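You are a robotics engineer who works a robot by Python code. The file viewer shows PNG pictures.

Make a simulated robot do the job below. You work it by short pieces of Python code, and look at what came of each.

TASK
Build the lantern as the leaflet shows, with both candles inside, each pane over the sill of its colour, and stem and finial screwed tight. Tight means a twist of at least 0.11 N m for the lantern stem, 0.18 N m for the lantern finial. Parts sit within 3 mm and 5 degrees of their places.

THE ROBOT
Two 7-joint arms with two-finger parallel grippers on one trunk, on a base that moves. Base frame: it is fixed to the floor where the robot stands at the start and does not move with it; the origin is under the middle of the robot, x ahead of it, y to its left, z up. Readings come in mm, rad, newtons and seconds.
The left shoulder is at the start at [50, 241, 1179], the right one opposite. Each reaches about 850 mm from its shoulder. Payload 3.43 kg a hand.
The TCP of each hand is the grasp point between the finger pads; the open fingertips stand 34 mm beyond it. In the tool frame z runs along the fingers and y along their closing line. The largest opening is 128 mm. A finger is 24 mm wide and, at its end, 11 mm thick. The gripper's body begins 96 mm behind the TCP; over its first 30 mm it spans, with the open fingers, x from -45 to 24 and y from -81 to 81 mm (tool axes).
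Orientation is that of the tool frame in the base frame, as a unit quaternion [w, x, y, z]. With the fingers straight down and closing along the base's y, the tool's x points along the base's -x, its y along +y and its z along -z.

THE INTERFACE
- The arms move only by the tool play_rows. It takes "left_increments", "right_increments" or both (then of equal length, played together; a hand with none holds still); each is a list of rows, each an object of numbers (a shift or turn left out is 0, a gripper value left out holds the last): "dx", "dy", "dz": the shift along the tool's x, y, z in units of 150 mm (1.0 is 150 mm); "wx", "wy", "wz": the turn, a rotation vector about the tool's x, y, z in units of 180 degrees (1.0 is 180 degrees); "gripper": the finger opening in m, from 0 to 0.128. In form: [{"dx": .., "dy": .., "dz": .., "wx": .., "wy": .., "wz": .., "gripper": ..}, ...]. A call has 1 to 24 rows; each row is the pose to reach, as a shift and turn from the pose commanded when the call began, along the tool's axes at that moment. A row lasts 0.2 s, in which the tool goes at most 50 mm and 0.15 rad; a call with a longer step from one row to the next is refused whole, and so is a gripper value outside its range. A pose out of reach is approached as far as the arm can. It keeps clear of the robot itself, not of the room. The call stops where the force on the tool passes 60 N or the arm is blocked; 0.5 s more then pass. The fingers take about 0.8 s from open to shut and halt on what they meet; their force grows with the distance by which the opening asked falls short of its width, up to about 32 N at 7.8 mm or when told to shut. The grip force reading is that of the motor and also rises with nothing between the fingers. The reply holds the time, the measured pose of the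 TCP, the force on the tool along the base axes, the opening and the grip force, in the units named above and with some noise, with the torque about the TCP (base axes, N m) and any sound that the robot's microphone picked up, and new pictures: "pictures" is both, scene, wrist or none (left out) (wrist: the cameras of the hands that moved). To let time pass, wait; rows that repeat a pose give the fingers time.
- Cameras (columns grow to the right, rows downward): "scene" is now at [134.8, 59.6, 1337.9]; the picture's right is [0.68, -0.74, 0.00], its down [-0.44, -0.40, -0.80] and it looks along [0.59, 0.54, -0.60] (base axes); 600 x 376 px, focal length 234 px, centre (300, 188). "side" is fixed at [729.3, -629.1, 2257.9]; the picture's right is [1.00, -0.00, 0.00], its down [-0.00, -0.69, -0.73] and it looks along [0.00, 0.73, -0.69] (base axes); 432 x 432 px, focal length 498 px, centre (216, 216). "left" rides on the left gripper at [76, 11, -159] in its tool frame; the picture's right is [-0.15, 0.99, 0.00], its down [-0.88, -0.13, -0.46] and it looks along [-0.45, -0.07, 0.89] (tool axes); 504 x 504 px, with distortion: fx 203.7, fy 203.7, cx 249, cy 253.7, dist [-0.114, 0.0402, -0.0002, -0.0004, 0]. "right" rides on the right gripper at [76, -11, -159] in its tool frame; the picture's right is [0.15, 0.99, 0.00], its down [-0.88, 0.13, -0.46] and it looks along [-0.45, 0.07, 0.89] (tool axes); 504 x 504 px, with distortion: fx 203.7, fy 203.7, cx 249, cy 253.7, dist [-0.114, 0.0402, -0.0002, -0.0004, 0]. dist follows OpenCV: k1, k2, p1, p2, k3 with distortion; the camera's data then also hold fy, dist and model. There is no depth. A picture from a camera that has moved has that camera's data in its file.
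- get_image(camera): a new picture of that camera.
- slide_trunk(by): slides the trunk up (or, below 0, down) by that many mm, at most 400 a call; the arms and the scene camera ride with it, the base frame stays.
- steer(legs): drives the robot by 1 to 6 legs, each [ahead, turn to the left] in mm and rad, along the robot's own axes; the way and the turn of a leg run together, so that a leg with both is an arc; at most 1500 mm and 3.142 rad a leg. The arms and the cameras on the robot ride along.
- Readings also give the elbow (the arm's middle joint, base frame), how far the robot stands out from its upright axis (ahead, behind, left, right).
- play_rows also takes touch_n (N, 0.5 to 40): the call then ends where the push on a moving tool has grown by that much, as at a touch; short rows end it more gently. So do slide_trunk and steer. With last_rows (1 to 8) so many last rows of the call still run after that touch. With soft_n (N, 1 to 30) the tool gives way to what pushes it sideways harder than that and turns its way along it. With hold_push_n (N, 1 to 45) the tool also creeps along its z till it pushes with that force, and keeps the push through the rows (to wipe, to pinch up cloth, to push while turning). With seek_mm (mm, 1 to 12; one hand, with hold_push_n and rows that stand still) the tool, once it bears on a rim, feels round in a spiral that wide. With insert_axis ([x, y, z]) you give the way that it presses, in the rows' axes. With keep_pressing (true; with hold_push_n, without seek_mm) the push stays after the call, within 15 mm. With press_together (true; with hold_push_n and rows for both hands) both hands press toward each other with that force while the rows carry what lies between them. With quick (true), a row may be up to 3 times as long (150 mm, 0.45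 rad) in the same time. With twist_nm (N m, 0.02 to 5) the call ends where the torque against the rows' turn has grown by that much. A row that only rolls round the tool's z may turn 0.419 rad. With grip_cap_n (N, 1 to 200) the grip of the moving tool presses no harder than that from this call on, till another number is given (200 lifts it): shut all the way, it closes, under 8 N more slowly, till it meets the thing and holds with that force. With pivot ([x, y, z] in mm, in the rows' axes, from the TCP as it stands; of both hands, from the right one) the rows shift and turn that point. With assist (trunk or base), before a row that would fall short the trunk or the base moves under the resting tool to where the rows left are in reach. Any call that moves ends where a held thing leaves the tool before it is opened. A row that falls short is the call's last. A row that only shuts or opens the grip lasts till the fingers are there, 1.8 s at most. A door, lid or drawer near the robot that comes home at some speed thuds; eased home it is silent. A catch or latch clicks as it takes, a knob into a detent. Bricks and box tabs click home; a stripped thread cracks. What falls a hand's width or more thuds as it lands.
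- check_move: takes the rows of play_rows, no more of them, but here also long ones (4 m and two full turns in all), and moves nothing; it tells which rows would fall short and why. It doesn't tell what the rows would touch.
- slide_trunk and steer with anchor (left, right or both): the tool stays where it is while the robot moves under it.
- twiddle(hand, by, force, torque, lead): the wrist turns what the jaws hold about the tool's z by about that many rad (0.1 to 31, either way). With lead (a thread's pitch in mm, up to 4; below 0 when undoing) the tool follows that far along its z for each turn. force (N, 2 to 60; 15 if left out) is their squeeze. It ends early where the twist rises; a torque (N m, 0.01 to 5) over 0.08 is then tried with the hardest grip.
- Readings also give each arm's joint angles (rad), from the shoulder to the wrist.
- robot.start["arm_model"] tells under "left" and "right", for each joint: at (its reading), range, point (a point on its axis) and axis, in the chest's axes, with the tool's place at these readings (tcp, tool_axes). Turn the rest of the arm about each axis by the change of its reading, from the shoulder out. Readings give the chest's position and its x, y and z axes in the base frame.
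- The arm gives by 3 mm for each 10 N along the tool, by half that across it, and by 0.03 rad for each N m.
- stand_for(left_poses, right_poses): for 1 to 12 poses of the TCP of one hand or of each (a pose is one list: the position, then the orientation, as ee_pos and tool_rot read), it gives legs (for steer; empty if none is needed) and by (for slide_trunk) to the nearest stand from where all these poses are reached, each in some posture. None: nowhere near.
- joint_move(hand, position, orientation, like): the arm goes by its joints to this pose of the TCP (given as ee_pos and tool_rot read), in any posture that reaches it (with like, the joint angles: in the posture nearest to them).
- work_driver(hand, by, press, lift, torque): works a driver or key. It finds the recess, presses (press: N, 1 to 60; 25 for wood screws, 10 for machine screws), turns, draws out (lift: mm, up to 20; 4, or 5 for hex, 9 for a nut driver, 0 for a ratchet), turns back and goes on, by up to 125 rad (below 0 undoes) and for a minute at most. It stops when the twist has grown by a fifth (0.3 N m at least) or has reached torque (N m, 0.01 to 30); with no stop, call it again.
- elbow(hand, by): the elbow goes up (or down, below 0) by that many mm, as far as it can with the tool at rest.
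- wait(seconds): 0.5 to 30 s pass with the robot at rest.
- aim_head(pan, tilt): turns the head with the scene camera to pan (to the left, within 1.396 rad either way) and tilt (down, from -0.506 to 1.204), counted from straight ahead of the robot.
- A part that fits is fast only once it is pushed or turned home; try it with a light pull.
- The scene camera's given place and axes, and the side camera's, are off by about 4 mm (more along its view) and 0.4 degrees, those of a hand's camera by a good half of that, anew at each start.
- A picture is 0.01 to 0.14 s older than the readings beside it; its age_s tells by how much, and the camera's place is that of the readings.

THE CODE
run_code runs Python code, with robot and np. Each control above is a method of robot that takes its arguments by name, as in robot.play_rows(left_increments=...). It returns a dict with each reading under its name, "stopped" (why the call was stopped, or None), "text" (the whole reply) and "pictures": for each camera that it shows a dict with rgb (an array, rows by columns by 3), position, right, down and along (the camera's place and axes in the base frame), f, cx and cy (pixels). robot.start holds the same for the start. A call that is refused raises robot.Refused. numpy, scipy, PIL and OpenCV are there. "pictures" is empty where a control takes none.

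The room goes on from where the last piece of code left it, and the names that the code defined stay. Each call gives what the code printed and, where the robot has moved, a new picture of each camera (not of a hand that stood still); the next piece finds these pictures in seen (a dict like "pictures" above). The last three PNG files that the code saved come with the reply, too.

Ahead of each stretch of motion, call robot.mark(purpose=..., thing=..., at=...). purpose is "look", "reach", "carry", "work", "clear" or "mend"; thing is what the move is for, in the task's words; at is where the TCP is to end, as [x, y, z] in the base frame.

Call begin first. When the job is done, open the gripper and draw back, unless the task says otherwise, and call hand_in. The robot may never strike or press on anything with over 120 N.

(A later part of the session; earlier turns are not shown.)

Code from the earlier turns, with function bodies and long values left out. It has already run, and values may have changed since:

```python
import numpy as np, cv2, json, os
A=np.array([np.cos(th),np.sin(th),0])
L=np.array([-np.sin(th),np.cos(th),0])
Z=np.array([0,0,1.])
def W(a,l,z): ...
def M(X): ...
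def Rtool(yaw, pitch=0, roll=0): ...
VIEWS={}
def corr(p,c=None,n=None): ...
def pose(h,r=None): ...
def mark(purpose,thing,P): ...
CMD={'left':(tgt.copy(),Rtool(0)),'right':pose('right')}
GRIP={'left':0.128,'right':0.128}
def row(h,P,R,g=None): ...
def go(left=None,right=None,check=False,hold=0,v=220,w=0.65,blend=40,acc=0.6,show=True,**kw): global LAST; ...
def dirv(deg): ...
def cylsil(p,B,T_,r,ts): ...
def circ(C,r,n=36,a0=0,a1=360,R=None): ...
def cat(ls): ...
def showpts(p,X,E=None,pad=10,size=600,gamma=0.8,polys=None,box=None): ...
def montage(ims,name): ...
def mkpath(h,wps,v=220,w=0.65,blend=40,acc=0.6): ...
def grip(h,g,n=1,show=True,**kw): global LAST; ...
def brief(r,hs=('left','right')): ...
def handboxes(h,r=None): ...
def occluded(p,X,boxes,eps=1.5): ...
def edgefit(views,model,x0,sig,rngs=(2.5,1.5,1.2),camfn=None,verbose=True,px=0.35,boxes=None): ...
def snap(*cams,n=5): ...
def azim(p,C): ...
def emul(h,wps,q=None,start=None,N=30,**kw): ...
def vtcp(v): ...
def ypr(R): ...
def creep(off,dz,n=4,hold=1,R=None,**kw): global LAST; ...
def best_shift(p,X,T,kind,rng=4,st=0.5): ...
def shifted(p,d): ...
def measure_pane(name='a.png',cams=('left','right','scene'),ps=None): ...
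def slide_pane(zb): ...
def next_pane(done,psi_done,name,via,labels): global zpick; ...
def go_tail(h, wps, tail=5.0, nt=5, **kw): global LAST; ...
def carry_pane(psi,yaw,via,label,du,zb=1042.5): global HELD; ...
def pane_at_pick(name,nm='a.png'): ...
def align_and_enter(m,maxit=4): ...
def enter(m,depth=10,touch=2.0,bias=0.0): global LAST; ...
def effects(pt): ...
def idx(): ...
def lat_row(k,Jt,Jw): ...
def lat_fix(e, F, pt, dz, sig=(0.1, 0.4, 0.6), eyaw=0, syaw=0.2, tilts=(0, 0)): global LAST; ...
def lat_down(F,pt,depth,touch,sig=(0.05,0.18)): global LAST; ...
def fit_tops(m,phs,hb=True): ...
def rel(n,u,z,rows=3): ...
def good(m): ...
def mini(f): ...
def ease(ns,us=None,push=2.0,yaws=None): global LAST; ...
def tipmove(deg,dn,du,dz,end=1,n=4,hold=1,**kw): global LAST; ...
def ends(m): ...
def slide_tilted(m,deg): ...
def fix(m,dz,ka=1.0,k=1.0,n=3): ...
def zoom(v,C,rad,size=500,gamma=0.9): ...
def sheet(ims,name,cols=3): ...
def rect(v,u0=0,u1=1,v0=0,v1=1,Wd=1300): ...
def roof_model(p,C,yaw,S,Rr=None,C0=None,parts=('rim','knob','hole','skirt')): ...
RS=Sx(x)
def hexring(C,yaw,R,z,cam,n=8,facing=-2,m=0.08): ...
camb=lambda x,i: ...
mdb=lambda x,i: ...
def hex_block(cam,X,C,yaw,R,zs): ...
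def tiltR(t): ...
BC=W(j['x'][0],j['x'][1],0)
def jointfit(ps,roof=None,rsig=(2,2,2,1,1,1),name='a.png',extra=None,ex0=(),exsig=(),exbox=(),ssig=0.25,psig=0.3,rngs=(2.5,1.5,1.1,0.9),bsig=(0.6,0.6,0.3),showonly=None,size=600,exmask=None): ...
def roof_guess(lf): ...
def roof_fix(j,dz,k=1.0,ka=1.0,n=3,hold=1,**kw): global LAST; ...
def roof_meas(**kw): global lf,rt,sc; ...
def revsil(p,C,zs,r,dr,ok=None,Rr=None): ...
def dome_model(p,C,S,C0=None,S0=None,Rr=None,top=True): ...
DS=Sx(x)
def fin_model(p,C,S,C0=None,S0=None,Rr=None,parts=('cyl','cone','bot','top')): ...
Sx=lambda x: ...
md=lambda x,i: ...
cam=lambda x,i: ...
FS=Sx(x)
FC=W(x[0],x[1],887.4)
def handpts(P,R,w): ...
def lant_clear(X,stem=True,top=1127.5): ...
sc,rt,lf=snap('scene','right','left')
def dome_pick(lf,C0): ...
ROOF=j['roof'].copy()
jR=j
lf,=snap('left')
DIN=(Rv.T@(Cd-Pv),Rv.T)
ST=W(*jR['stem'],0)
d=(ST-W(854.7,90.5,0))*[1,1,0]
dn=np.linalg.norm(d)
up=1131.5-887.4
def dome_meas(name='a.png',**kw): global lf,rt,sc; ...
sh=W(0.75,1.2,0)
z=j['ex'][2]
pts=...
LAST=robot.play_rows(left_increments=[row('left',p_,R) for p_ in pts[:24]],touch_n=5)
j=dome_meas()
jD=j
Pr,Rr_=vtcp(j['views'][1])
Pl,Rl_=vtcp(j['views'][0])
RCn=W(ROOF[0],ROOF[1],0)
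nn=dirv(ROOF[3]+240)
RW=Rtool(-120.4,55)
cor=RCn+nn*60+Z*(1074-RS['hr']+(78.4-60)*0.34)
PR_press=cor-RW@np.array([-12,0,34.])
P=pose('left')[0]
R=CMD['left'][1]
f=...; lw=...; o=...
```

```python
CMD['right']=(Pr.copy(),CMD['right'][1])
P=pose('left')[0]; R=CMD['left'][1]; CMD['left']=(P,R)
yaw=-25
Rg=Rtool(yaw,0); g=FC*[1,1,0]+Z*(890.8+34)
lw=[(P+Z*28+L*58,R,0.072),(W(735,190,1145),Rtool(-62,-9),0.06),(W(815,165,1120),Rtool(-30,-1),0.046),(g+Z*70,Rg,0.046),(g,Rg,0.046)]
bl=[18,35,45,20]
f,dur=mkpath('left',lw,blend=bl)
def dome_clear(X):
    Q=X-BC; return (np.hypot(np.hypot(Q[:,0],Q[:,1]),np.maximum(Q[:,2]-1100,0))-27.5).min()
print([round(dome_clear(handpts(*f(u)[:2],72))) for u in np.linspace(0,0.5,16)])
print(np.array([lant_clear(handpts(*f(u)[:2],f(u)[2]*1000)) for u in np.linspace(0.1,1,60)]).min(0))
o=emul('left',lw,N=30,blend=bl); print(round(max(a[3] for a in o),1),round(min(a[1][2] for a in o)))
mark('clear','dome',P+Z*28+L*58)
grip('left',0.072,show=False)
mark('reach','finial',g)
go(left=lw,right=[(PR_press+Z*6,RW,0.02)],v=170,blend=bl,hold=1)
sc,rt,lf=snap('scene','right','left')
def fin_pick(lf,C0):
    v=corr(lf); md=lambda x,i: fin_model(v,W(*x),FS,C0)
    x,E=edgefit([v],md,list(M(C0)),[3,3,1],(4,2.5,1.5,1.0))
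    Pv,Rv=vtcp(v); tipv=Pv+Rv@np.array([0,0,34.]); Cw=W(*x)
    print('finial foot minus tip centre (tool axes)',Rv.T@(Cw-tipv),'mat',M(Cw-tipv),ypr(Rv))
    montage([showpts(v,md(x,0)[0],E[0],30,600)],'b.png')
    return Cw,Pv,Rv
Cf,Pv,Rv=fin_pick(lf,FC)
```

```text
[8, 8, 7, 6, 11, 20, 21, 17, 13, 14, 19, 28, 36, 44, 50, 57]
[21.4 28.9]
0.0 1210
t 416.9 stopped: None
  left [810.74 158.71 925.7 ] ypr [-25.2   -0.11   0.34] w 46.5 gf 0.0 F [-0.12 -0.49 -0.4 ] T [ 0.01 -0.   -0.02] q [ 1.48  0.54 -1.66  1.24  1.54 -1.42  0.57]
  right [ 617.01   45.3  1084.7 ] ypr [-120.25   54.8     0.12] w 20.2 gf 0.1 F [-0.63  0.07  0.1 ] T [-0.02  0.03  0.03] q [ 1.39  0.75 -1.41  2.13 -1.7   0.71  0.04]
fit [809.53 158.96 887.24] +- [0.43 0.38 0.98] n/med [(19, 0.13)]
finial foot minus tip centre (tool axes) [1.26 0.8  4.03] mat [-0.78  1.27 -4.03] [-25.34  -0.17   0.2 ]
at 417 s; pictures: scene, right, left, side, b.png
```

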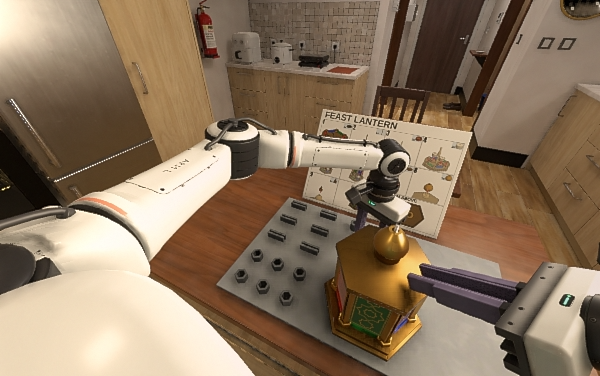

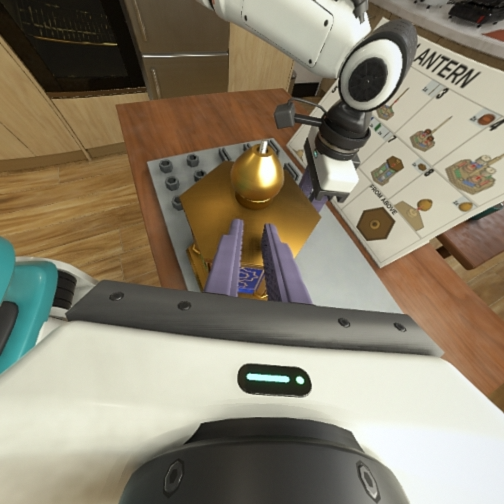

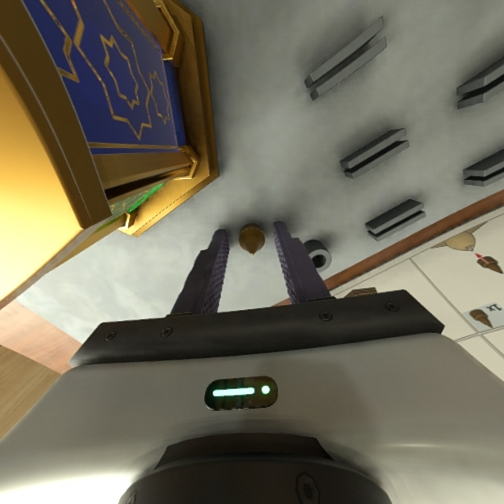

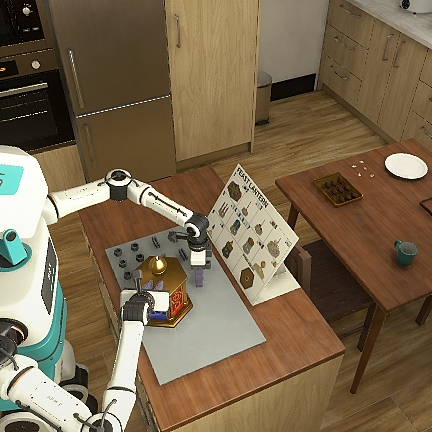

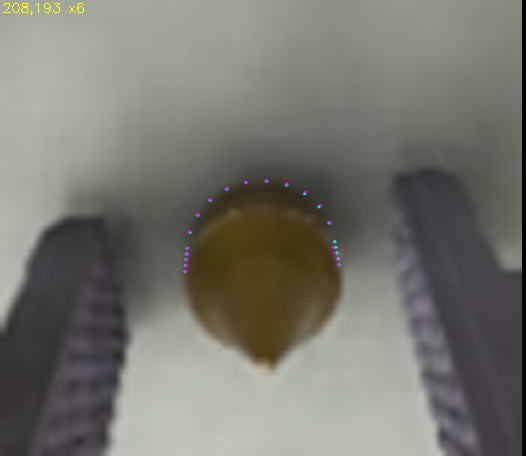

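```python
VIEWS['leftF']=lf; VIEWS['rightF']=rt; VIEWS['sceneF']=sc
P,R=CMD['left']; P1=P+R@np.array([1.2,0.7,1.5])
LAST=robot.play_rows(left_increments=[row('left',P1,R,0.040),row('left',P1,R,0.034),row('left',P1,R,0.0),row('left',P1,R,0.0)])
CMD['left']=(P1,R); GRIP['left']=0.0
brief(LAST,('left',))
lf,=snap('left'); VIEWS['leftF2']=lf
Cf,Pv,Rv=fin_pick(lf,Cf)
FIN=(Rv.T@(Cf-Pv),Rv.T)
sheet([zoom(corr(rt),BC+Z*1118,22),zoom(corr(sc),BC+Z*1118,22)],'a.png',cols=2)
```

```text
t 419.0 stopped: None
  left [810.14 159.1  923.5 ] ypr [-25.2   -0.11   0.34] w 24.7 gf 31.9 F [-0.59  0.39  0.6 ] T [ 0.    0.01 -0.03] q [ 1.48  0.54 -1.66  1.24  1.53 -1.42  0.57]
   left_mean force: [-0.09, -0.11, -0.07] | right_mean force: [0.01, 0.28, -0.14]
fit [809.12 158.96 887.23] +- [0.62 0.73 0.99] n/med [(7, 0.0)]
finial foot minus tip centre (tool axes) [ 0.49 -0.14  3.02] mat [-0.5   0.09 -3.02] [-25.26  -0.13   0.13]
at 419 s; pictures: scene, left, side, b.png, a.png
```

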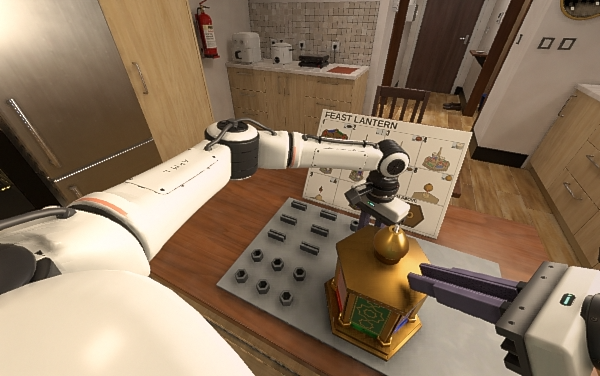

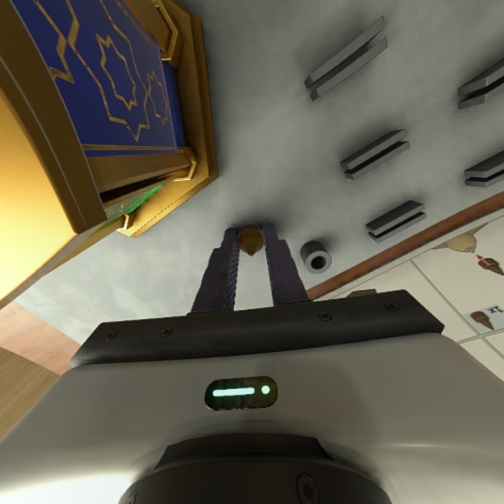

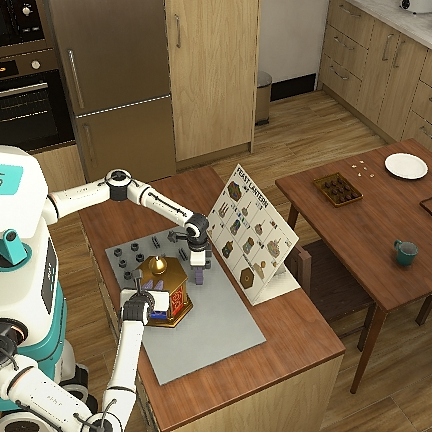

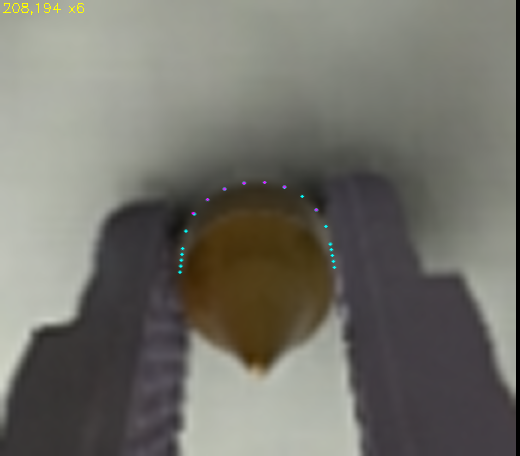

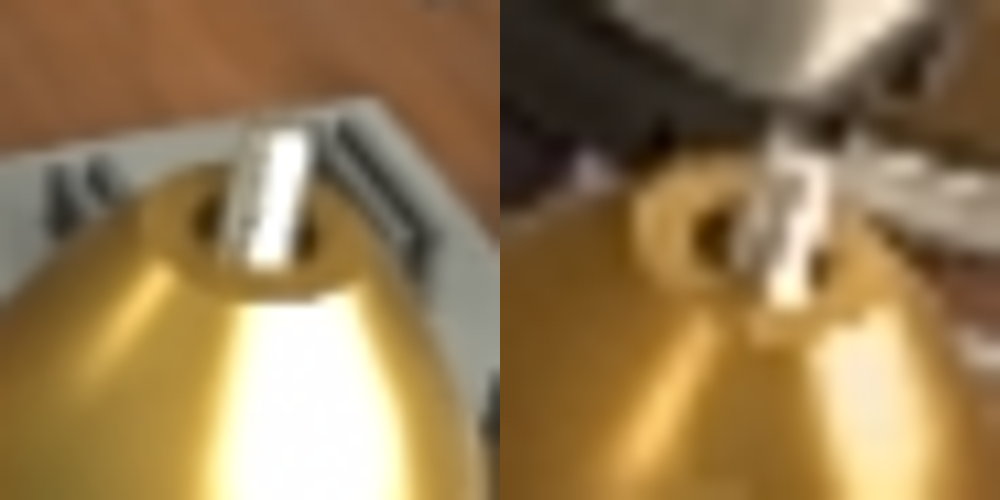

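```python
P,R=CMD['left']
ST=W(*jD['stem'],0)
R2=Rtool(-65,0)
top=ST+Z*1132.5-R2@FIN[0]*[1,1,1]
top=top+Z*(P[2]-(887.3+FIN[0][2]))      # keep the same command offset in height as at the grasp
d=(top-P)*[1,1,0]; dn=np.linalg.norm(d)
lw=[(P+Z*140,R),(P*[1,1,0]+d*(1-75/dn)+Z*(top[2]+12),Rtool(-50,0)),(top+Z*12,R2),(top,R2)]
bl=[45,35,9]
f,dur=mkpath('left',lw,blend=bl)
print(np.array([lant_clear(handpts(*f(u)[:2],25)) for u in np.linspace(0,0.7,40)]).min(0), min(dome_clear(handpts(*f(u)[:2],25)) for u in np.linspace(0,0.7,40)))
o=emul('left',lw,N=20,blend=bl); print(max(a[3] for a in o),min(a[1][2] for a in o),o[-1][0])
mark('carry','finial',top-Z*11)
go_tail('left',lw,v=170,blend=bl)
Pq,Rq=CMD['right']
mark('work','lantern roof',Pq-Z*7)
LAST=robot.play_rows(right_increments=[row('right',Pq,Rq)]*9,hold_push_n=14,insert_axis=list(map(float,Rq.T@np.array([0,0,-1.]))),keep_pressing=True)
brief(LAST)
```

```text
[20.6  36.18] 29.49171861275802
4.0693694993695867e-13 1206.9274335775553 [ 1.87  0.53 -1.41  1.7   1.88 -1.84  0.39]
t 423.1 stopped: None
  left [ 656.    115.48 1168.8 ] ypr [-65.44  -0.11   0.04] w 24.7 gf 32.1 F [ 0.21  0.68 -0.2 ] T [-0.    0.01 -0.02] q [ 1.94  0.54 -1.49  1.69  1.93 -1.8   0.36]
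t 425.1 stopped: None
  left [ 654.72  114.87 1168.6 ] ypr [-65.44  -0.18   0.19] w 24.7 gf 31.9 F [ 0.05 -0.36 -0.6 ] T [0.   0.   0.02] q [ 1.94  0.54 -1.49  1.7   1.93 -1.79  0.37]
  right [ 615.74   44.02 1077.8 ] ypr [-120.18   55.89    0.29] w 20.2 gf 0.1 F [-1.43 -1.87 12.8 ] T [ 0.19 -0.08  0.04] q [ 1.37  0.75 -1.41  2.13 -1.72  0.69  0.03]
   left_mean force: [-0.04, 0.09, -0.46] | right_mean force: [-0.3, -1.92, 10.97] | right_still pressing with: 14
at 425 s; pictures: scene, right, left, side
```

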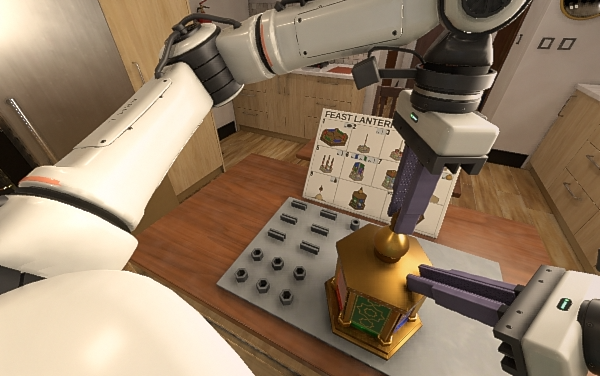

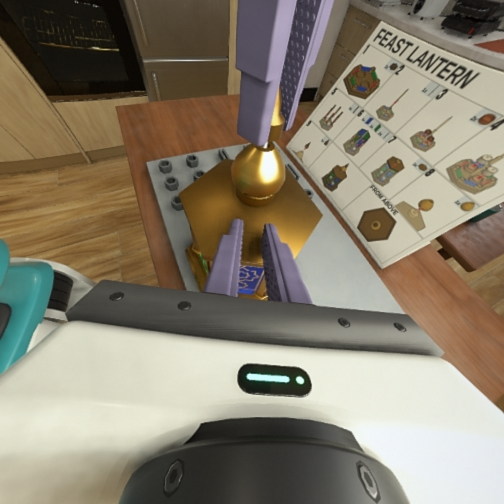

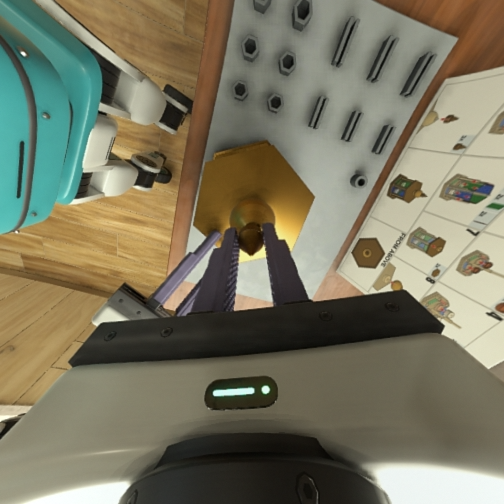

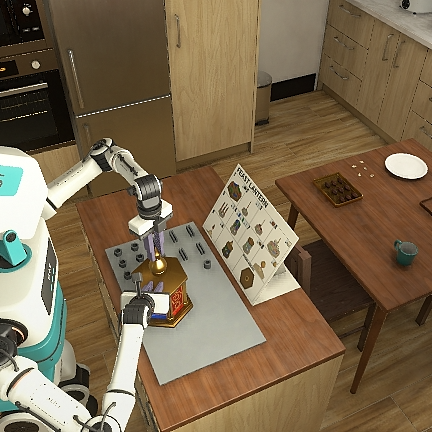

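```python
def domemask(C0):
    def exmask(t,v,X):
        if t=='ex': return np.zeros(len(X),bool)
        oc=np.zeros(len(X),bool)
        for zc,rad in ((16,29),(30,23),(42,14)):
            c=C0+Z*zc-v['position']; dd=X-v['position']; ln=np.linalg.norm(dd,axis=1); dd=dd/ln[:,None]
            tt=dd@c; oc|=(np.linalg.norm(c-dd*tt[:,None],axis=1)<rad)&(ln>tt-rad)
        if t=='stem': oc[:]=True
        return oc
    return exmask
D0=W(656.0,116.7,1073.4)
def ex1(v,e):
    T_=W(e[3],e[4],0)
    return cat([dome_model(v,W(*e[:3]),DS,D0),cylsil(v,T_+Z*1122.5,T_+Z*1127,e[5],np.linspace(0,1,5)),circ(T_+Z*e[6],e[5]-0.4,4,azim(v,D0)+150,azim(v,D0)+210)])
j1=jointfit([VIEWS['rightF'],VIEWS['sceneF'],jD['ps'][0]],roof=ROOF,rsig=(0.4,0.4,0.4,0.2,0.15,0.15),ssig=0.15,bsig=(0.4,0.4,0.2),extra=ex1,ex0=list(M(D0))+[655.7,116.6,3,1128],exsig=(1,1,1,1,1,0.3,2),exmask=domemask(D0),name='b.png',showonly=['ex'],size=450)
sc,rt,lf=snap('scene','right','left')
sheet([zoom(corr(p),BC+Z*1135,32) for p in (lf,rt,sc)],'a.png')
```

```text
base [655.89 116.92  -0.59] stem lean [-0.1  -0.54] posts [-0.   0.3  0.2 -0.2  0.4  0.2 -0.1  0.3 -0.2 -0.1  0.  -0.1]
 n/med [{'fix': (14, 0.21), 'roof': (35, 0.08), 'ex': (82, 0.36)}, {'fix': (69, 0.37), 'roof': (49, 0.22), 'ex': (80, 0.16)}, {'fix': (46, 0.19), 'roof': (33, 0.08), 'ex': (71, 0.2)}] cams [[0.5, 0.2, -0.3, 0.5, 0.3, 0.4], [0.2, -0.6, 0.1, 0.2, 0.2, -0.7], [0.2, 0.6, 0.1, 1.6, -0.1, -0.8]]
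 roof [ 656.19  116.92 1073.91   -0.47    0.05    0.02] +- [0.25 0.25 0.28 0.11 0.11 0.1 ]  knob-stem [0.4  0.54] +- [0.23 0.23] yaw err 0.11
 extra [ 655.86  117.41 1072.88  655.3   116.5     2.87 1129.94] +- [0.26 0.26 0.3  0.28 0.28 0.07 0.35]
at 425 s; pictures: b.png, a.png
```

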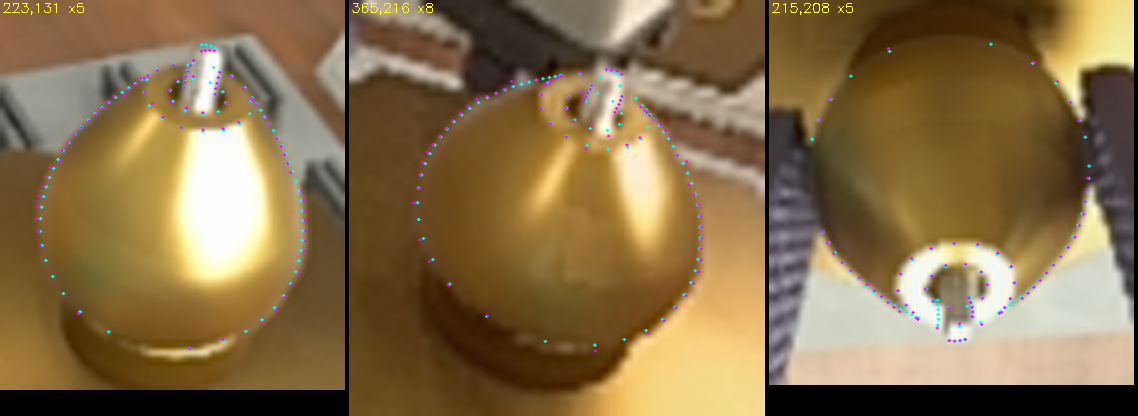

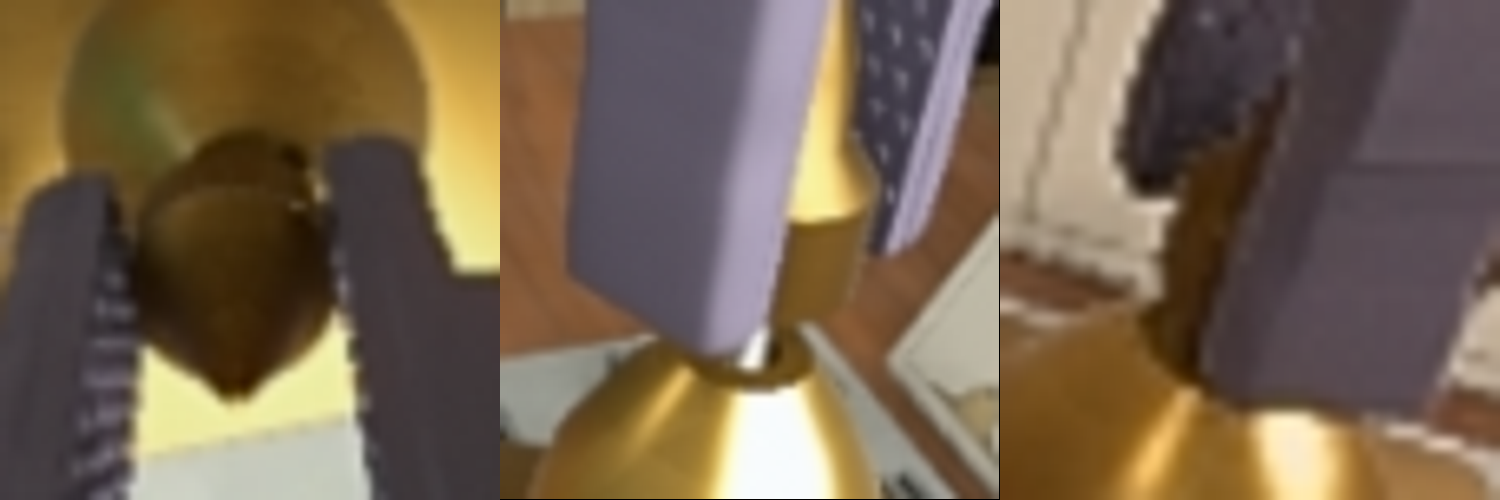

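```python
THR=j1['ex'][3:5]-j1['ex'][:2]; THR_roof=j1['ex'][3:5]-j1['roof'][:2]; D0=W(*j1['ex'][:3]); ROOF=j1['roof'].copy()
def fin_meas(name='a.png',zfoot=None):
    global sc,rt,lf
    sc,rt,lf=snap('scene','right','left')
    Pv,Rv=vtcp(corr(lf)); C0=Pv+Rv@FIN[0]
    if zfoot is not None: C0=C0*[1,1,0]+Z*zfoot
    w=LAST['left_grip_width']/2+0.35
    fb=[(Pv+Rv@np.array([0,s*(w+6),15]),Rv,np.array([12.8,6.0,19.5])) for s in (1,-1)]+[(Pv+Rv@np.array([0,s*(w+9),-50]),Rv,np.array([14,9,46])) for s in (1,-1)]
    for p in (sc,rt,lf): p['boxes']=fb+handboxes('left')[4:]+handboxes('right')
    def ex(v,e):
        Xd,Td=dome_model(v,W(*e[3:6]),DS,D0,top=False)
        Xf,Tf=fin_model(v,W(*e[:3]),FS,C0,parts=('cyl','cone','bot'))
        ex.nd=len(Xd)
        return np.vstack([Xd,Xf]),np.vstack([Td,Tf])
    dm=domemask(D0)
    def exmask(t,v,X):
        oc=dm(t,v,X)
        isd=np.ones(len(X),bool) if t!='ex' else X[:,2]<D0[2]+DS['h']-0.3
        fo=occluded(v,X,[(C0+Z*7.5,Rv,np.array([13,13,7.5])),(C0+Z*27,Rv,np.array([7,7,16]))])
        return oc|(fo&isd)
    j=jointfit([lf,rt,sc],roof=ROOF,rsig=(0.4,0.4,0.4,0.2,0.15,0.15),ssig=0.15,bsig=(0.4,0.4,0.2),extra=ex,ex0=list(M(C0))+list(M(D0)),exsig=(2,2,1.5,0.4,0.4,0.4),exmask=exmask,name=name,showonly=['ex'],size=600,rngs=(2.0,1.5,1.1,0.9))
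    e=j['ex']; a=e[:2]-(e[3:5]+THR); b=e[:2]-(j['roof'][:2]+THR_roof)
    Ph,Rh=vtcp(j['views'][0]); tip=Ph+Rh@np.array([0,0,34.])
    j['foff']=(a+b)/2; j['hoff']=M(tip)[:2]-(e[:2]-j['foff'])
    print('guess',M(C0).round(2),'finial - thread',a.round(2),b.round(2),'z',round(e[2],1),' hand axis - thread',j['hoff'].round(2),'tip z',round(tip[2],1),ypr(Rh))
    return j
j=fin_meas()
```

```text
base [655.8  117.53  -0.71] stem lean [-0.1  -0.54] posts [-0.1  0.3  0.2 -0.2  0.5  0.2 -0.1  0.4 -0.2 -0.1  0.  -0.1]
 n/med [{'roof': (41, 0.08), 'ex': (22, 0.22)}, {'fix': (13, 0.21), 'roof': (40, 0.11), 'ex': (50, 0.2)}, {'fix': (63, 0.27), 'roof': (49, 0.16), 'ex': (48, 0.27)}] cams [[-0.1, 1.1, 1.1, -1.2, 0.3, 0.2], [-0.8, 0.4, -0.3, -0.5, -1.7, 0.4], [-0.1, -0.8, -0.5, 0.4, 0.5, -1.3]]
 roof [ 656.39  117.04 1074.17   -0.44    0.07   -0.04] +- [0.24 0.24 0.26 0.11 0.11 0.1 ]  knob-stem [0.69 0.04] +- [0.27 0.28] yaw err 0.26
 extra [ 652.91  115.35 1132.84  655.65  117.31 1072.63] +- [0.27 0.27 0.43 0.24 0.23 0.26]
guess [ 653.02  117.02 1132.09] finial - thread [-2.18 -1.05] [-2.59 -1.26] z 1132.8  hand axis - thread [-1.46 -1.54] tip z 1134.8 [-65.43  -0.23   0.02]
at 425 s; pictures: a.png
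```

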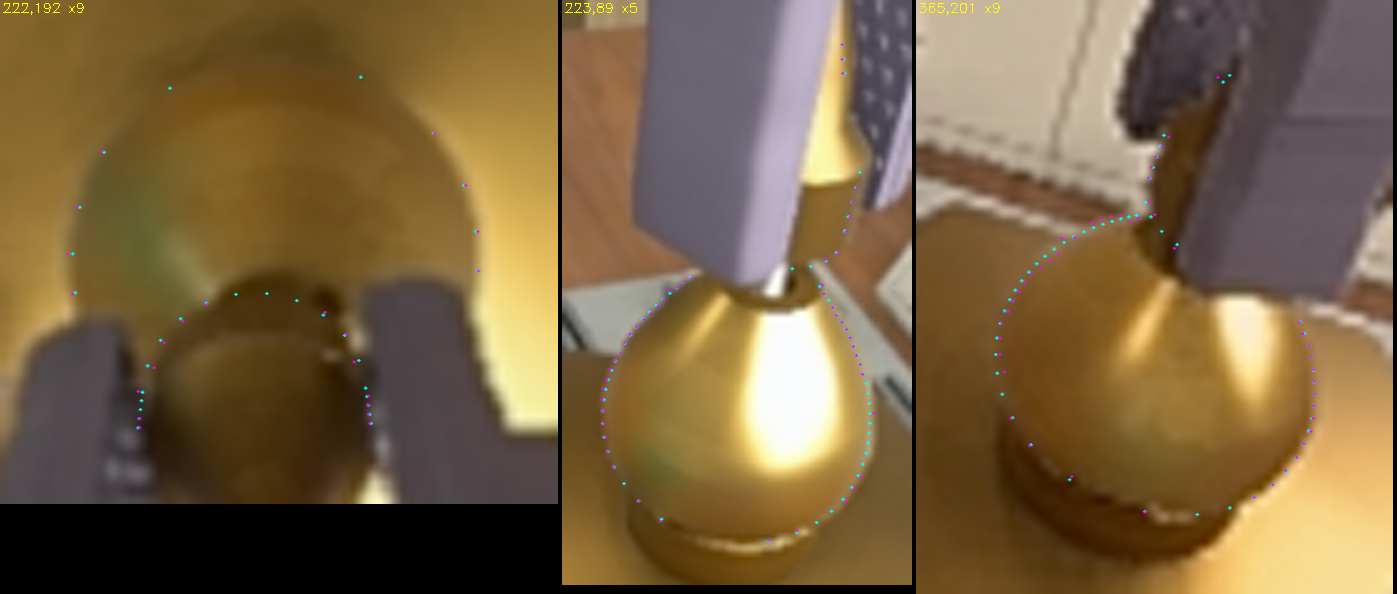

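```python
mark('carry','finial',CMD['left'][0]-Z*8)
creep(np.array([-1.8,-1.35]),-1.0,n=3)
j=fin_meas(); print(LAST.get('right_still pressing with'))
```

```text
t 426.5 stopped: None
  left [ 656.6   116.75 1168.4 ] ypr [-65.44  -0.18   0.19] w 24.7 gf 32.3 F [0.35 0.28 0.1 ] T [-0.01  0.   -0.04] q [ 1.94  0.54 -1.49  1.69  1.92 -1.8   0.36]
   right_still pressing with: 14
base [655.94 117.47  -0.77] stem lean [-0.1  -0.54] posts [-0.1  0.3  0.2 -0.2  0.5  0.2 -0.1  0.4 -0.2 -0.1  0.  -0.1]
 n/med [{'roof': (37, 0.08), 'ex': (21, 0.2)}, {'fix': (13, 0.18), 'roof': (39, 0.11), 'ex': (57, 0.25)}, {'fix': (66, 0.28), 'roof': (49, 0.14), 'ex': (44, 0.17)}] cams [[-0.3, 0.3, 0.8, 0.2, -0.2, -0.2], [-1.0, 0.4, -0.0, -0.4, -0.9, -0.0], [-0.1, -0.9, -0.6, 0.3, 0.5, -1.4]]
 roof [ 656.47  117.03 1074.24   -0.42    0.04   -0.01] +- [0.24 0.24 0.26 0.11 0.11 0.1 ]  knob-stem [0.63 0.11] +- [0.27 0.28] yaw err 0.35
 extra [ 655.61  116.77 1132.47  655.53  117.17 1072.62] +- [0.27 0.27 0.36 0.24 0.24 0.26]
guess [ 656.41  117.15 1132.23] finial - thread [0.64 0.51] [0.03 0.16] z 1132.5  hand axis - thread [ 1.35 -0.39] tip z 1134.7 [-65.37  -0.18   0.07]
14
at 427 s; pictures: scene, side, a.png
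```

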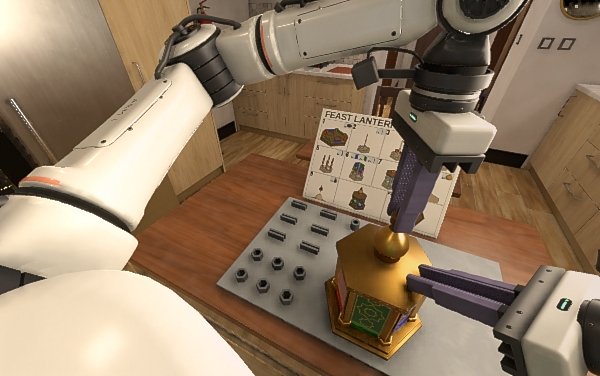

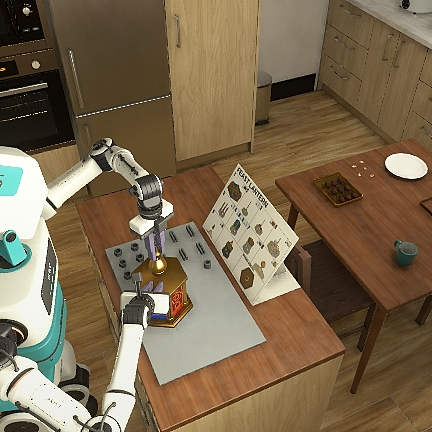

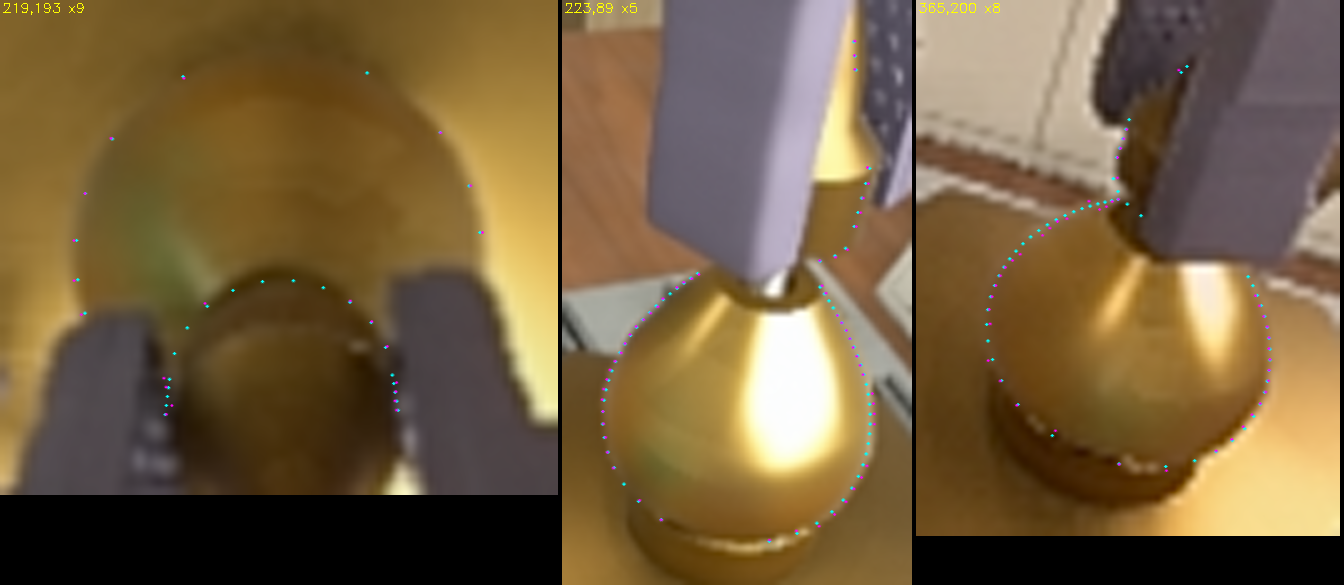

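```python
P,R=CMD['left']; sh=W(-0.5,-0.1,0)
pts=[P+sh*0.6-Z*0.6]+[P+sh-Z*d_ for d_ in np.arange(1.5,14,1.1)]
LAST=robot.play_rows(left_increments=[row('left',p_,R) for p_ in pts],touch_n=5)
CMD['left']=(pose('left')[0],R) if LAST['stopped'] else (pts[-1],R)
brief(LAST)
j=fin_meas()
```

```text
t 429.3 stopped: stopped in row 11 (left hand): the force on the tool changed by as much as was asked; the commanded pose now lies on the row's line, as far along as the tool got
  left [ 655.71  116.28 1159.4 ] ypr [-65.44  -0.03   0.25] w 24.7 gf 31.6 F [-1.82  1.3   2.7 ] T [ 0.06  0.06 -0.03] q [ 1.94  0.55 -1.51  1.71  1.92 -1.77  0.36]
  right [ 615.65   44.06 1077.7 ] ypr [-120.     55.97    0.3 ] w 20.2 gf 0.0 F [-0.44 -2.34 13.5 ] T [ 0.25 -0.03 -0.02] q [ 1.37  0.75 -1.41  2.13 -1.72  0.69  0.03]
   right_still pressing with: 14 | stopped in row 11 (left hand): the force on the tool changed by as much as was asked; the commanded pose now lies on the row's line, as far along as the tool got
base [655.89 117.57  -0.76] stem lean [-0.1  -0.54] posts [-0.1  0.3  0.2 -0.2  0.5  0.2 -0.1  0.4 -0.2 -0.1  0.  -0.1]
 n/med [{'roof': (40, 0.11), 'ex': (19, 0.17)}, {'fix': (13, 0.27), 'roof': (39, 0.1), 'ex': (51, 0.28)}, {'fix': (65, 0.23), 'roof': (48, 0.24), 'ex': (43, 0.22)}] cams [[-0.0, 0.0, 0.2, -0.5, 0.2, -0.0], [-0.8, 0.4, -0.2, -0.7, -2.0, 0.5], [-0.0, -0.5, -0.2, 0.6, 0.5, -1.2]]
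 roof [ 656.37  116.97 1074.12   -0.44    0.05   -0.01] +- [0.24 0.24 0.26 0.11 0.11 0.1 ]  knob-stem [ 0.58 -0.05] +- [0.27 0.28] yaw err 0.31
 extra [ 654.91  116.28 1123.92  655.63  117.06 1072.71] +- [0.28 0.27 0.35 0.24 0.24 0.26]
guess [ 655.34  116.6  1123.01] finial - thread [-0.16  0.13] [-0.57 -0.27] z 1123.9  hand axis - thread [ 0.47 -0.34] tip z 1125.9 [-65.41   0.02   0.07]
at 429 s; pictures: scene, left, side, a.png
```

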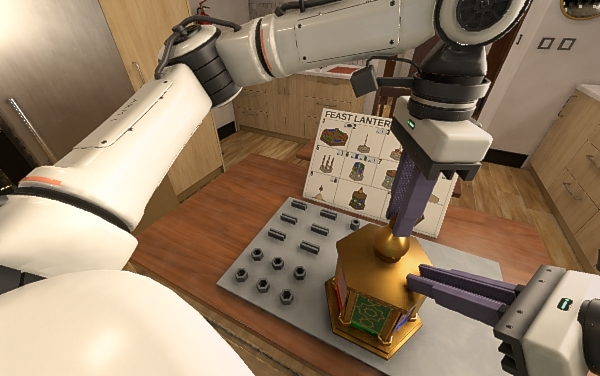

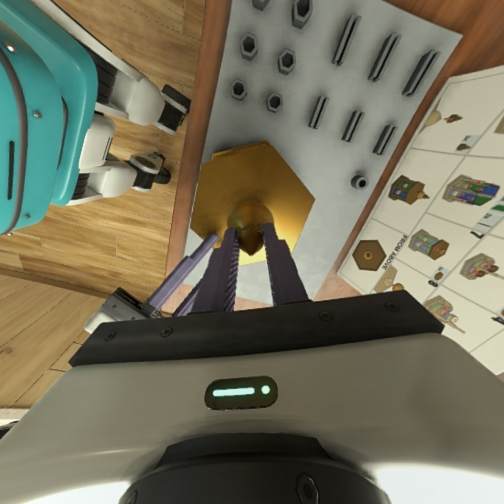

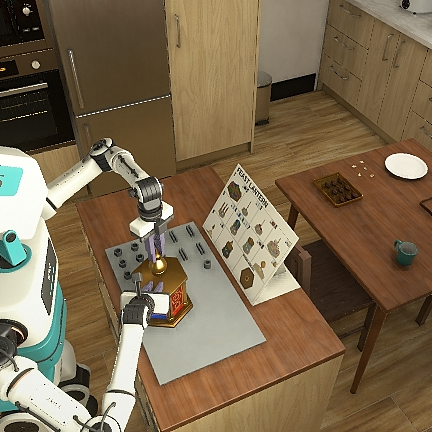

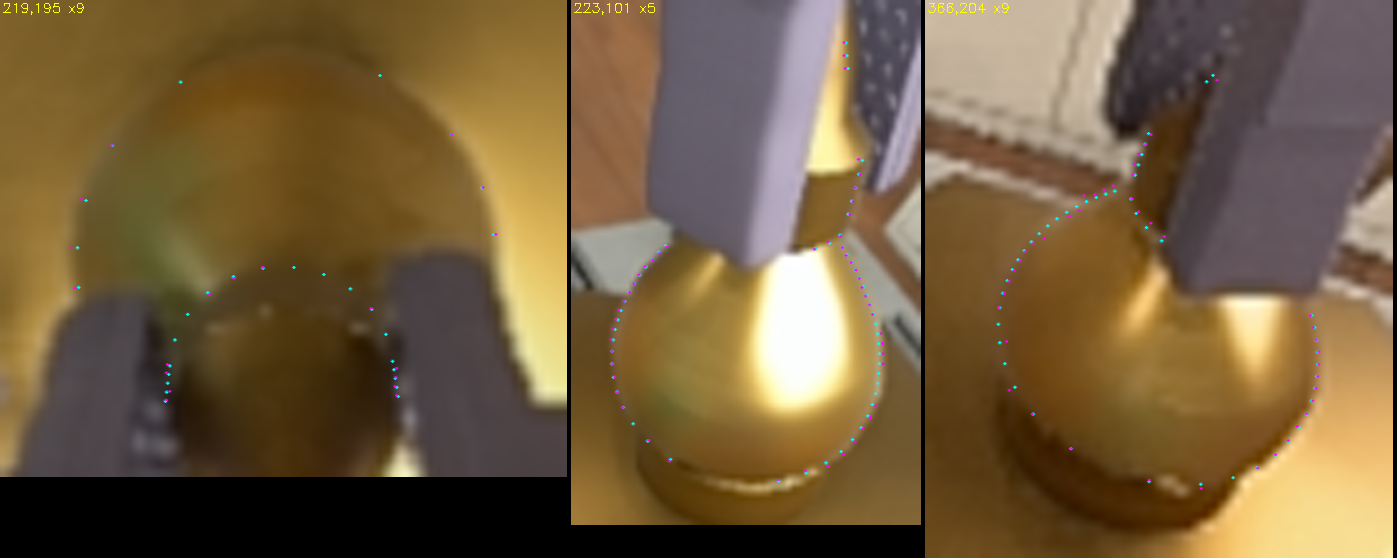

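```python
mark('work','finial',CMD['left'][0]-Z*3.5)
LAST=robot.twiddle(hand='left',by=31,force=18,torque=0.24,lead=1.0)
print(LAST['text'])
sc,rt,lf=snap('scene','right','left')
sheet([zoom(corr(p),BC+Z*1130,32) for p in (lf,rt,sc)],'a.png')
```

```text
t: 488.4
left_ee_pos: [544.8, 384.3, 1157.8]
left_tool_rot: [0.002, 0.965, -0.262, 0.0]
left_wrist_force: [0.6, 0.5, 0.1]
left_mean force: [-0.35, 0.3, -0.45]
left_ft_torque: [0.0, 0.02, 0.02]
left_grip_width: 39.1
left_gripper_force: 0.0
left_joint angles: [1.67, 0.494, -1.161, 1.703, 1.733, -2.007, -2.546]
left_elbow: [414.7, 622.9, 1261.6]
right_ee_pos: [538.5, 302.5, 1077.7]
right_tool_rot: [-0.315, 0.651, 0.596, 0.348]
right_wrist_force: [-0.4, -1.9, 14.7]
right_mean force: [0.1, -0.98, 13.98]
right_still pressing with: 14
right_ft_torque: [0.29, -0.01, -0.02]
right_grip_width: 20.2
right_gripper_force: 0.0
right_joint angles: [1.372, 0.752, -1.412, 2.131, -1.714, 0.689, 0.035]
right_elbow: [479.8, -183.8, 1180.9]
trunk travel left (down, up): [-400.0, 1.0]
robot x, y, heading: [135.5, 206.1, 0.148]
stands out: [504.0, 280.0, 440.0, 501.0]
chest position: [134.8, 206.9, 1226.3]
chest axes: [[0.99, 0.1412, 0.001], [-0.1412, 0.99, 0.0003], [-0.0009, -0.0004, 1.0]]
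head pan, tilt: [0.744, 0.642]
fingers rolled: 18.675
strokes: 7
at 488 s; pictures: scene, left, side, a.png
```

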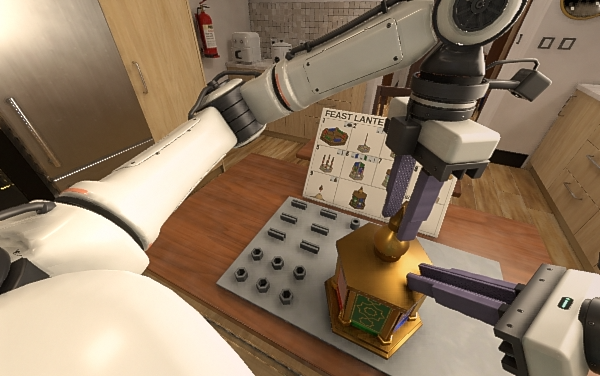

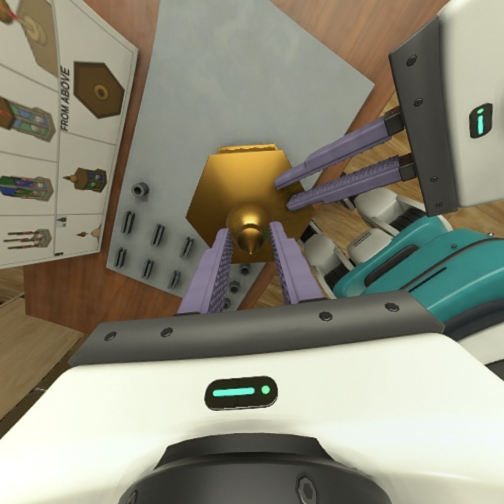

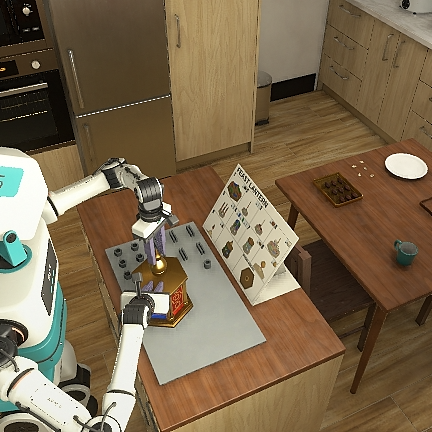

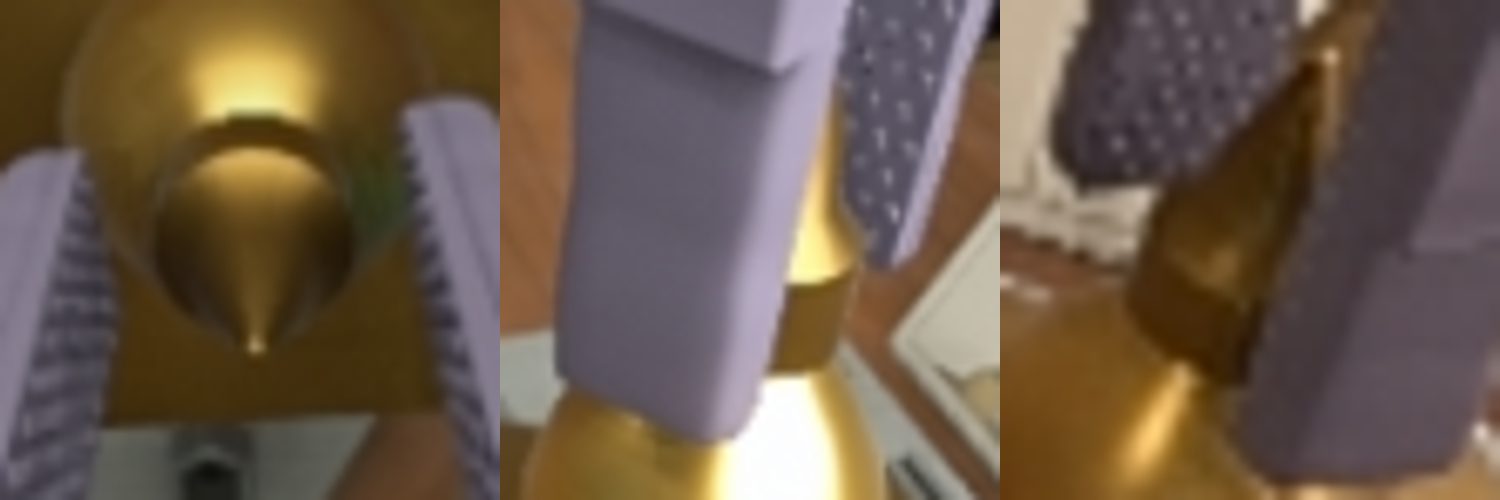

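```python
GRIP['left']=0.039; CMD['left']=pose('left')
print(M(pose('left')[0]),ypr(pose('left')[1]))
j=fin_meas(zfoot=1121.5)
```

```text
[ 656.58  115.76 1157.8 ] [124.42   0.06   0.22]
base [655.94 117.41  -0.72] stem lean [-0.1  -0.54] posts [-0.1  0.3  0.2 -0.2  0.5  0.2 -0.1  0.4 -0.2 -0.1  0.  -0.1]
 n/med [{'roof': (37, 0.08), 'ex': (21, 0.2)}, {'fix': (14, 0.27), 'roof': (40, 0.12), 'ex': (43, 0.33)}, {'fix': (67, 0.26), 'roof': (47, 0.26), 'ex': (52, 0.12)}] cams [[0.5, 2.2, 1.3, -0.1, 0.2, 0.0], [0.2, -0.0, -0.4, 0.1, -1.6, 1.0], [0.6, -0.2, -0.7, 0.6, 0.6, -0.2]]
 roof [ 656.14  116.94 1074.26   -0.36   -0.06    0.  ] +- [0.24 0.24 0.27 0.11 0.11 0.1 ]  knob-stem [0.29 0.08] +- [0.28 0.28] yaw err 0.36
 extra [ 655.75  116.6  1121.24  655.94  116.98 1072.62] +- [0.29 0.26 0.33 0.25 0.24 0.27]
guess [ 656.53  114.94 1121.5 ] finial - thread [0.36 0.53] [0.5  0.08] z 1121.2  hand axis - thread [-0.76  1.08] tip z 1124.3 [124.37  -0.06   0.09]
at 488 s; pictures: a.png
```

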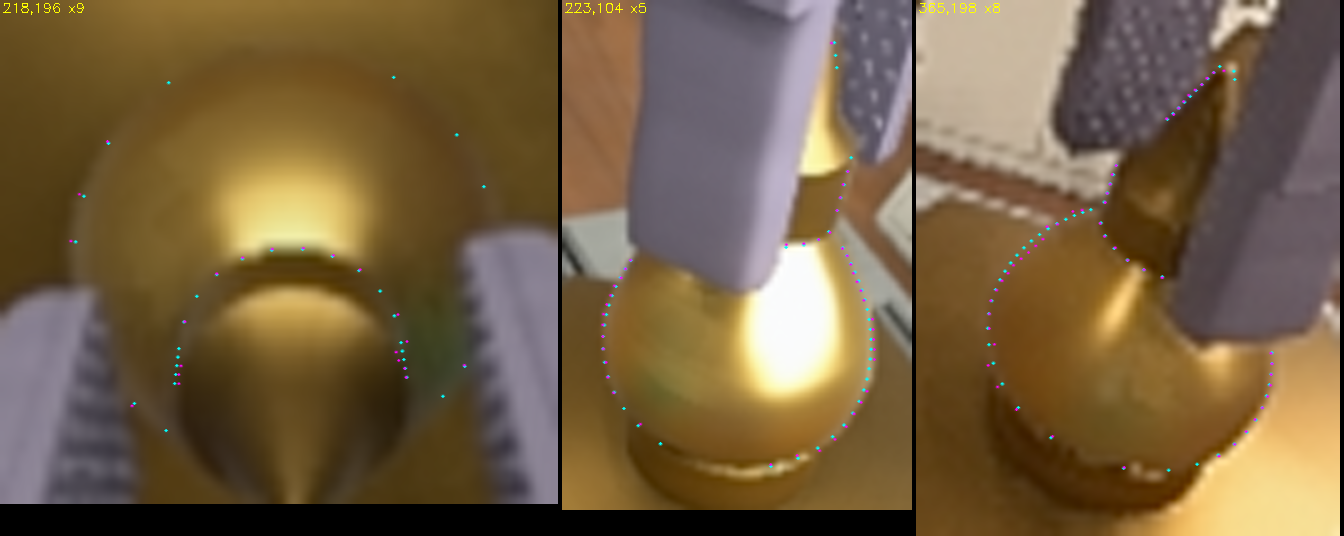

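```python
mark('work','finial',CMD['left'][0]-Z*1)
LAST=robot.twiddle(hand='left',by=16,force=18,torque=0.24,lead=1.0)
print(LAST['text'])
GRIP['left']=LAST['left_grip_width']/1000; CMD['left']=pose('left')
print(M(pose('left')[0]),ypr(pose('left')[1]))
j=fin_meas(zfoot=1120.7)
```

```text
t: 531.5
left_ee_pos: [545.1, 385.9, 1156.1]
left_tool_rot: [-0.001, 0.641, 0.768, 0.006]
left_wrist_force: [-0.9, -0.7, 0.5]
left_mean force: [0.16, -0.25, -0.36]
left_ft_torque: [-0.03, 0.04, 0.03]
left_grip_width: 38.9
left_gripper_force: 0.0
left_joint angles: [1.658, 0.485, -1.148, 1.71, 1.716, -2.023, -0.26]
left_elbow: [412.7, 616.8, 1262.0]
right_ee_pos: [538.5, 302.5, 1077.6]
right_tool_rot: [-0.315, 0.651, 0.596, 0.348]
right_wrist_force: [-0.1, -1.1, 14.9]
right_mean force: [0.0, -0.77, 13.79]
right_still pressing with: 14
right_ft_torque: [0.28, 0.03, 0.03]
right_grip_width: 20.2
right_gripper_force: 0.1
right_joint angles: [1.372, 0.752, -1.412, 2.131, -1.714, 0.689, 0.035]
right_elbow: [479.8, -183.8, 1180.9]
trunk travel left (down, up): [-399.0, 3.0]
robot x, y, heading: [135.5, 206.1, 0.148]
stands out: [494.0, 280.0, 438.0, 501.0]
chest position: [134.8, 206.9, 1226.3]
chest axes: [[0.99, 0.1412, 0.001], [-0.1412, 0.99, 0.0002], [-0.0009, -0.0004, 1.0]]
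head pan, tilt: [0.744, 0.642]
fingers rolled: 6.999
strokes: 5
stopped: the twist at the wrist rose to the torque asked for
[ 657.53  117.08 1156.1 ] [-104.9     0.53    0.45]
base [655.78 117.51  -0.77] stem lean [-0.1  -0.54] posts [-0.1  0.3  0.2 -0.2  0.5  0.2 -0.1  0.4 -0.2 -0.1  0.  -0.1]
 n/med [{'roof': (38, 0.17), 'ex': (24, 0.37)}, {'fix': (14, 0.19), 'roof': (39, 0.09), 'ex': (70, 0.22)}, {'fix': (69, 0.25), 'roof': (47, 0.24), 'ex': (38, 0.15)}] cams [[0.3, 1.8, 1.1, -1.5, -0.1, -0.4], [-0.7, 0.2, -0.9, 0.1, 0.4, -0.4], [0.3, -0.4, -1.0, 0.0, 0.6, -0.7]]
 roof [ 656.32  117.28 1073.99   -0.4    -0.02    0.05] +- [0.24 0.24 0.26 0.12 0.11 0.1 ]  knob-stem [0.64 0.31] +- [0.27 0.28] yaw err 0.38
 extra [ 656.01  117.3  1120.06  655.95  117.26 1072.74] +- [0.27 0.3  0.33 0.24 0.24 0.26]
guess [ 656.23  118.8  1120.7 ] finial - thread [0.62 0.94] [0.58 0.43] z 1120.1  hand axis - thread [ 0.14 -0.6 ] tip z 1122.7 [-104.92    0.38    0.42]
at 531 s; pictures: scene, left, side, a.png
```

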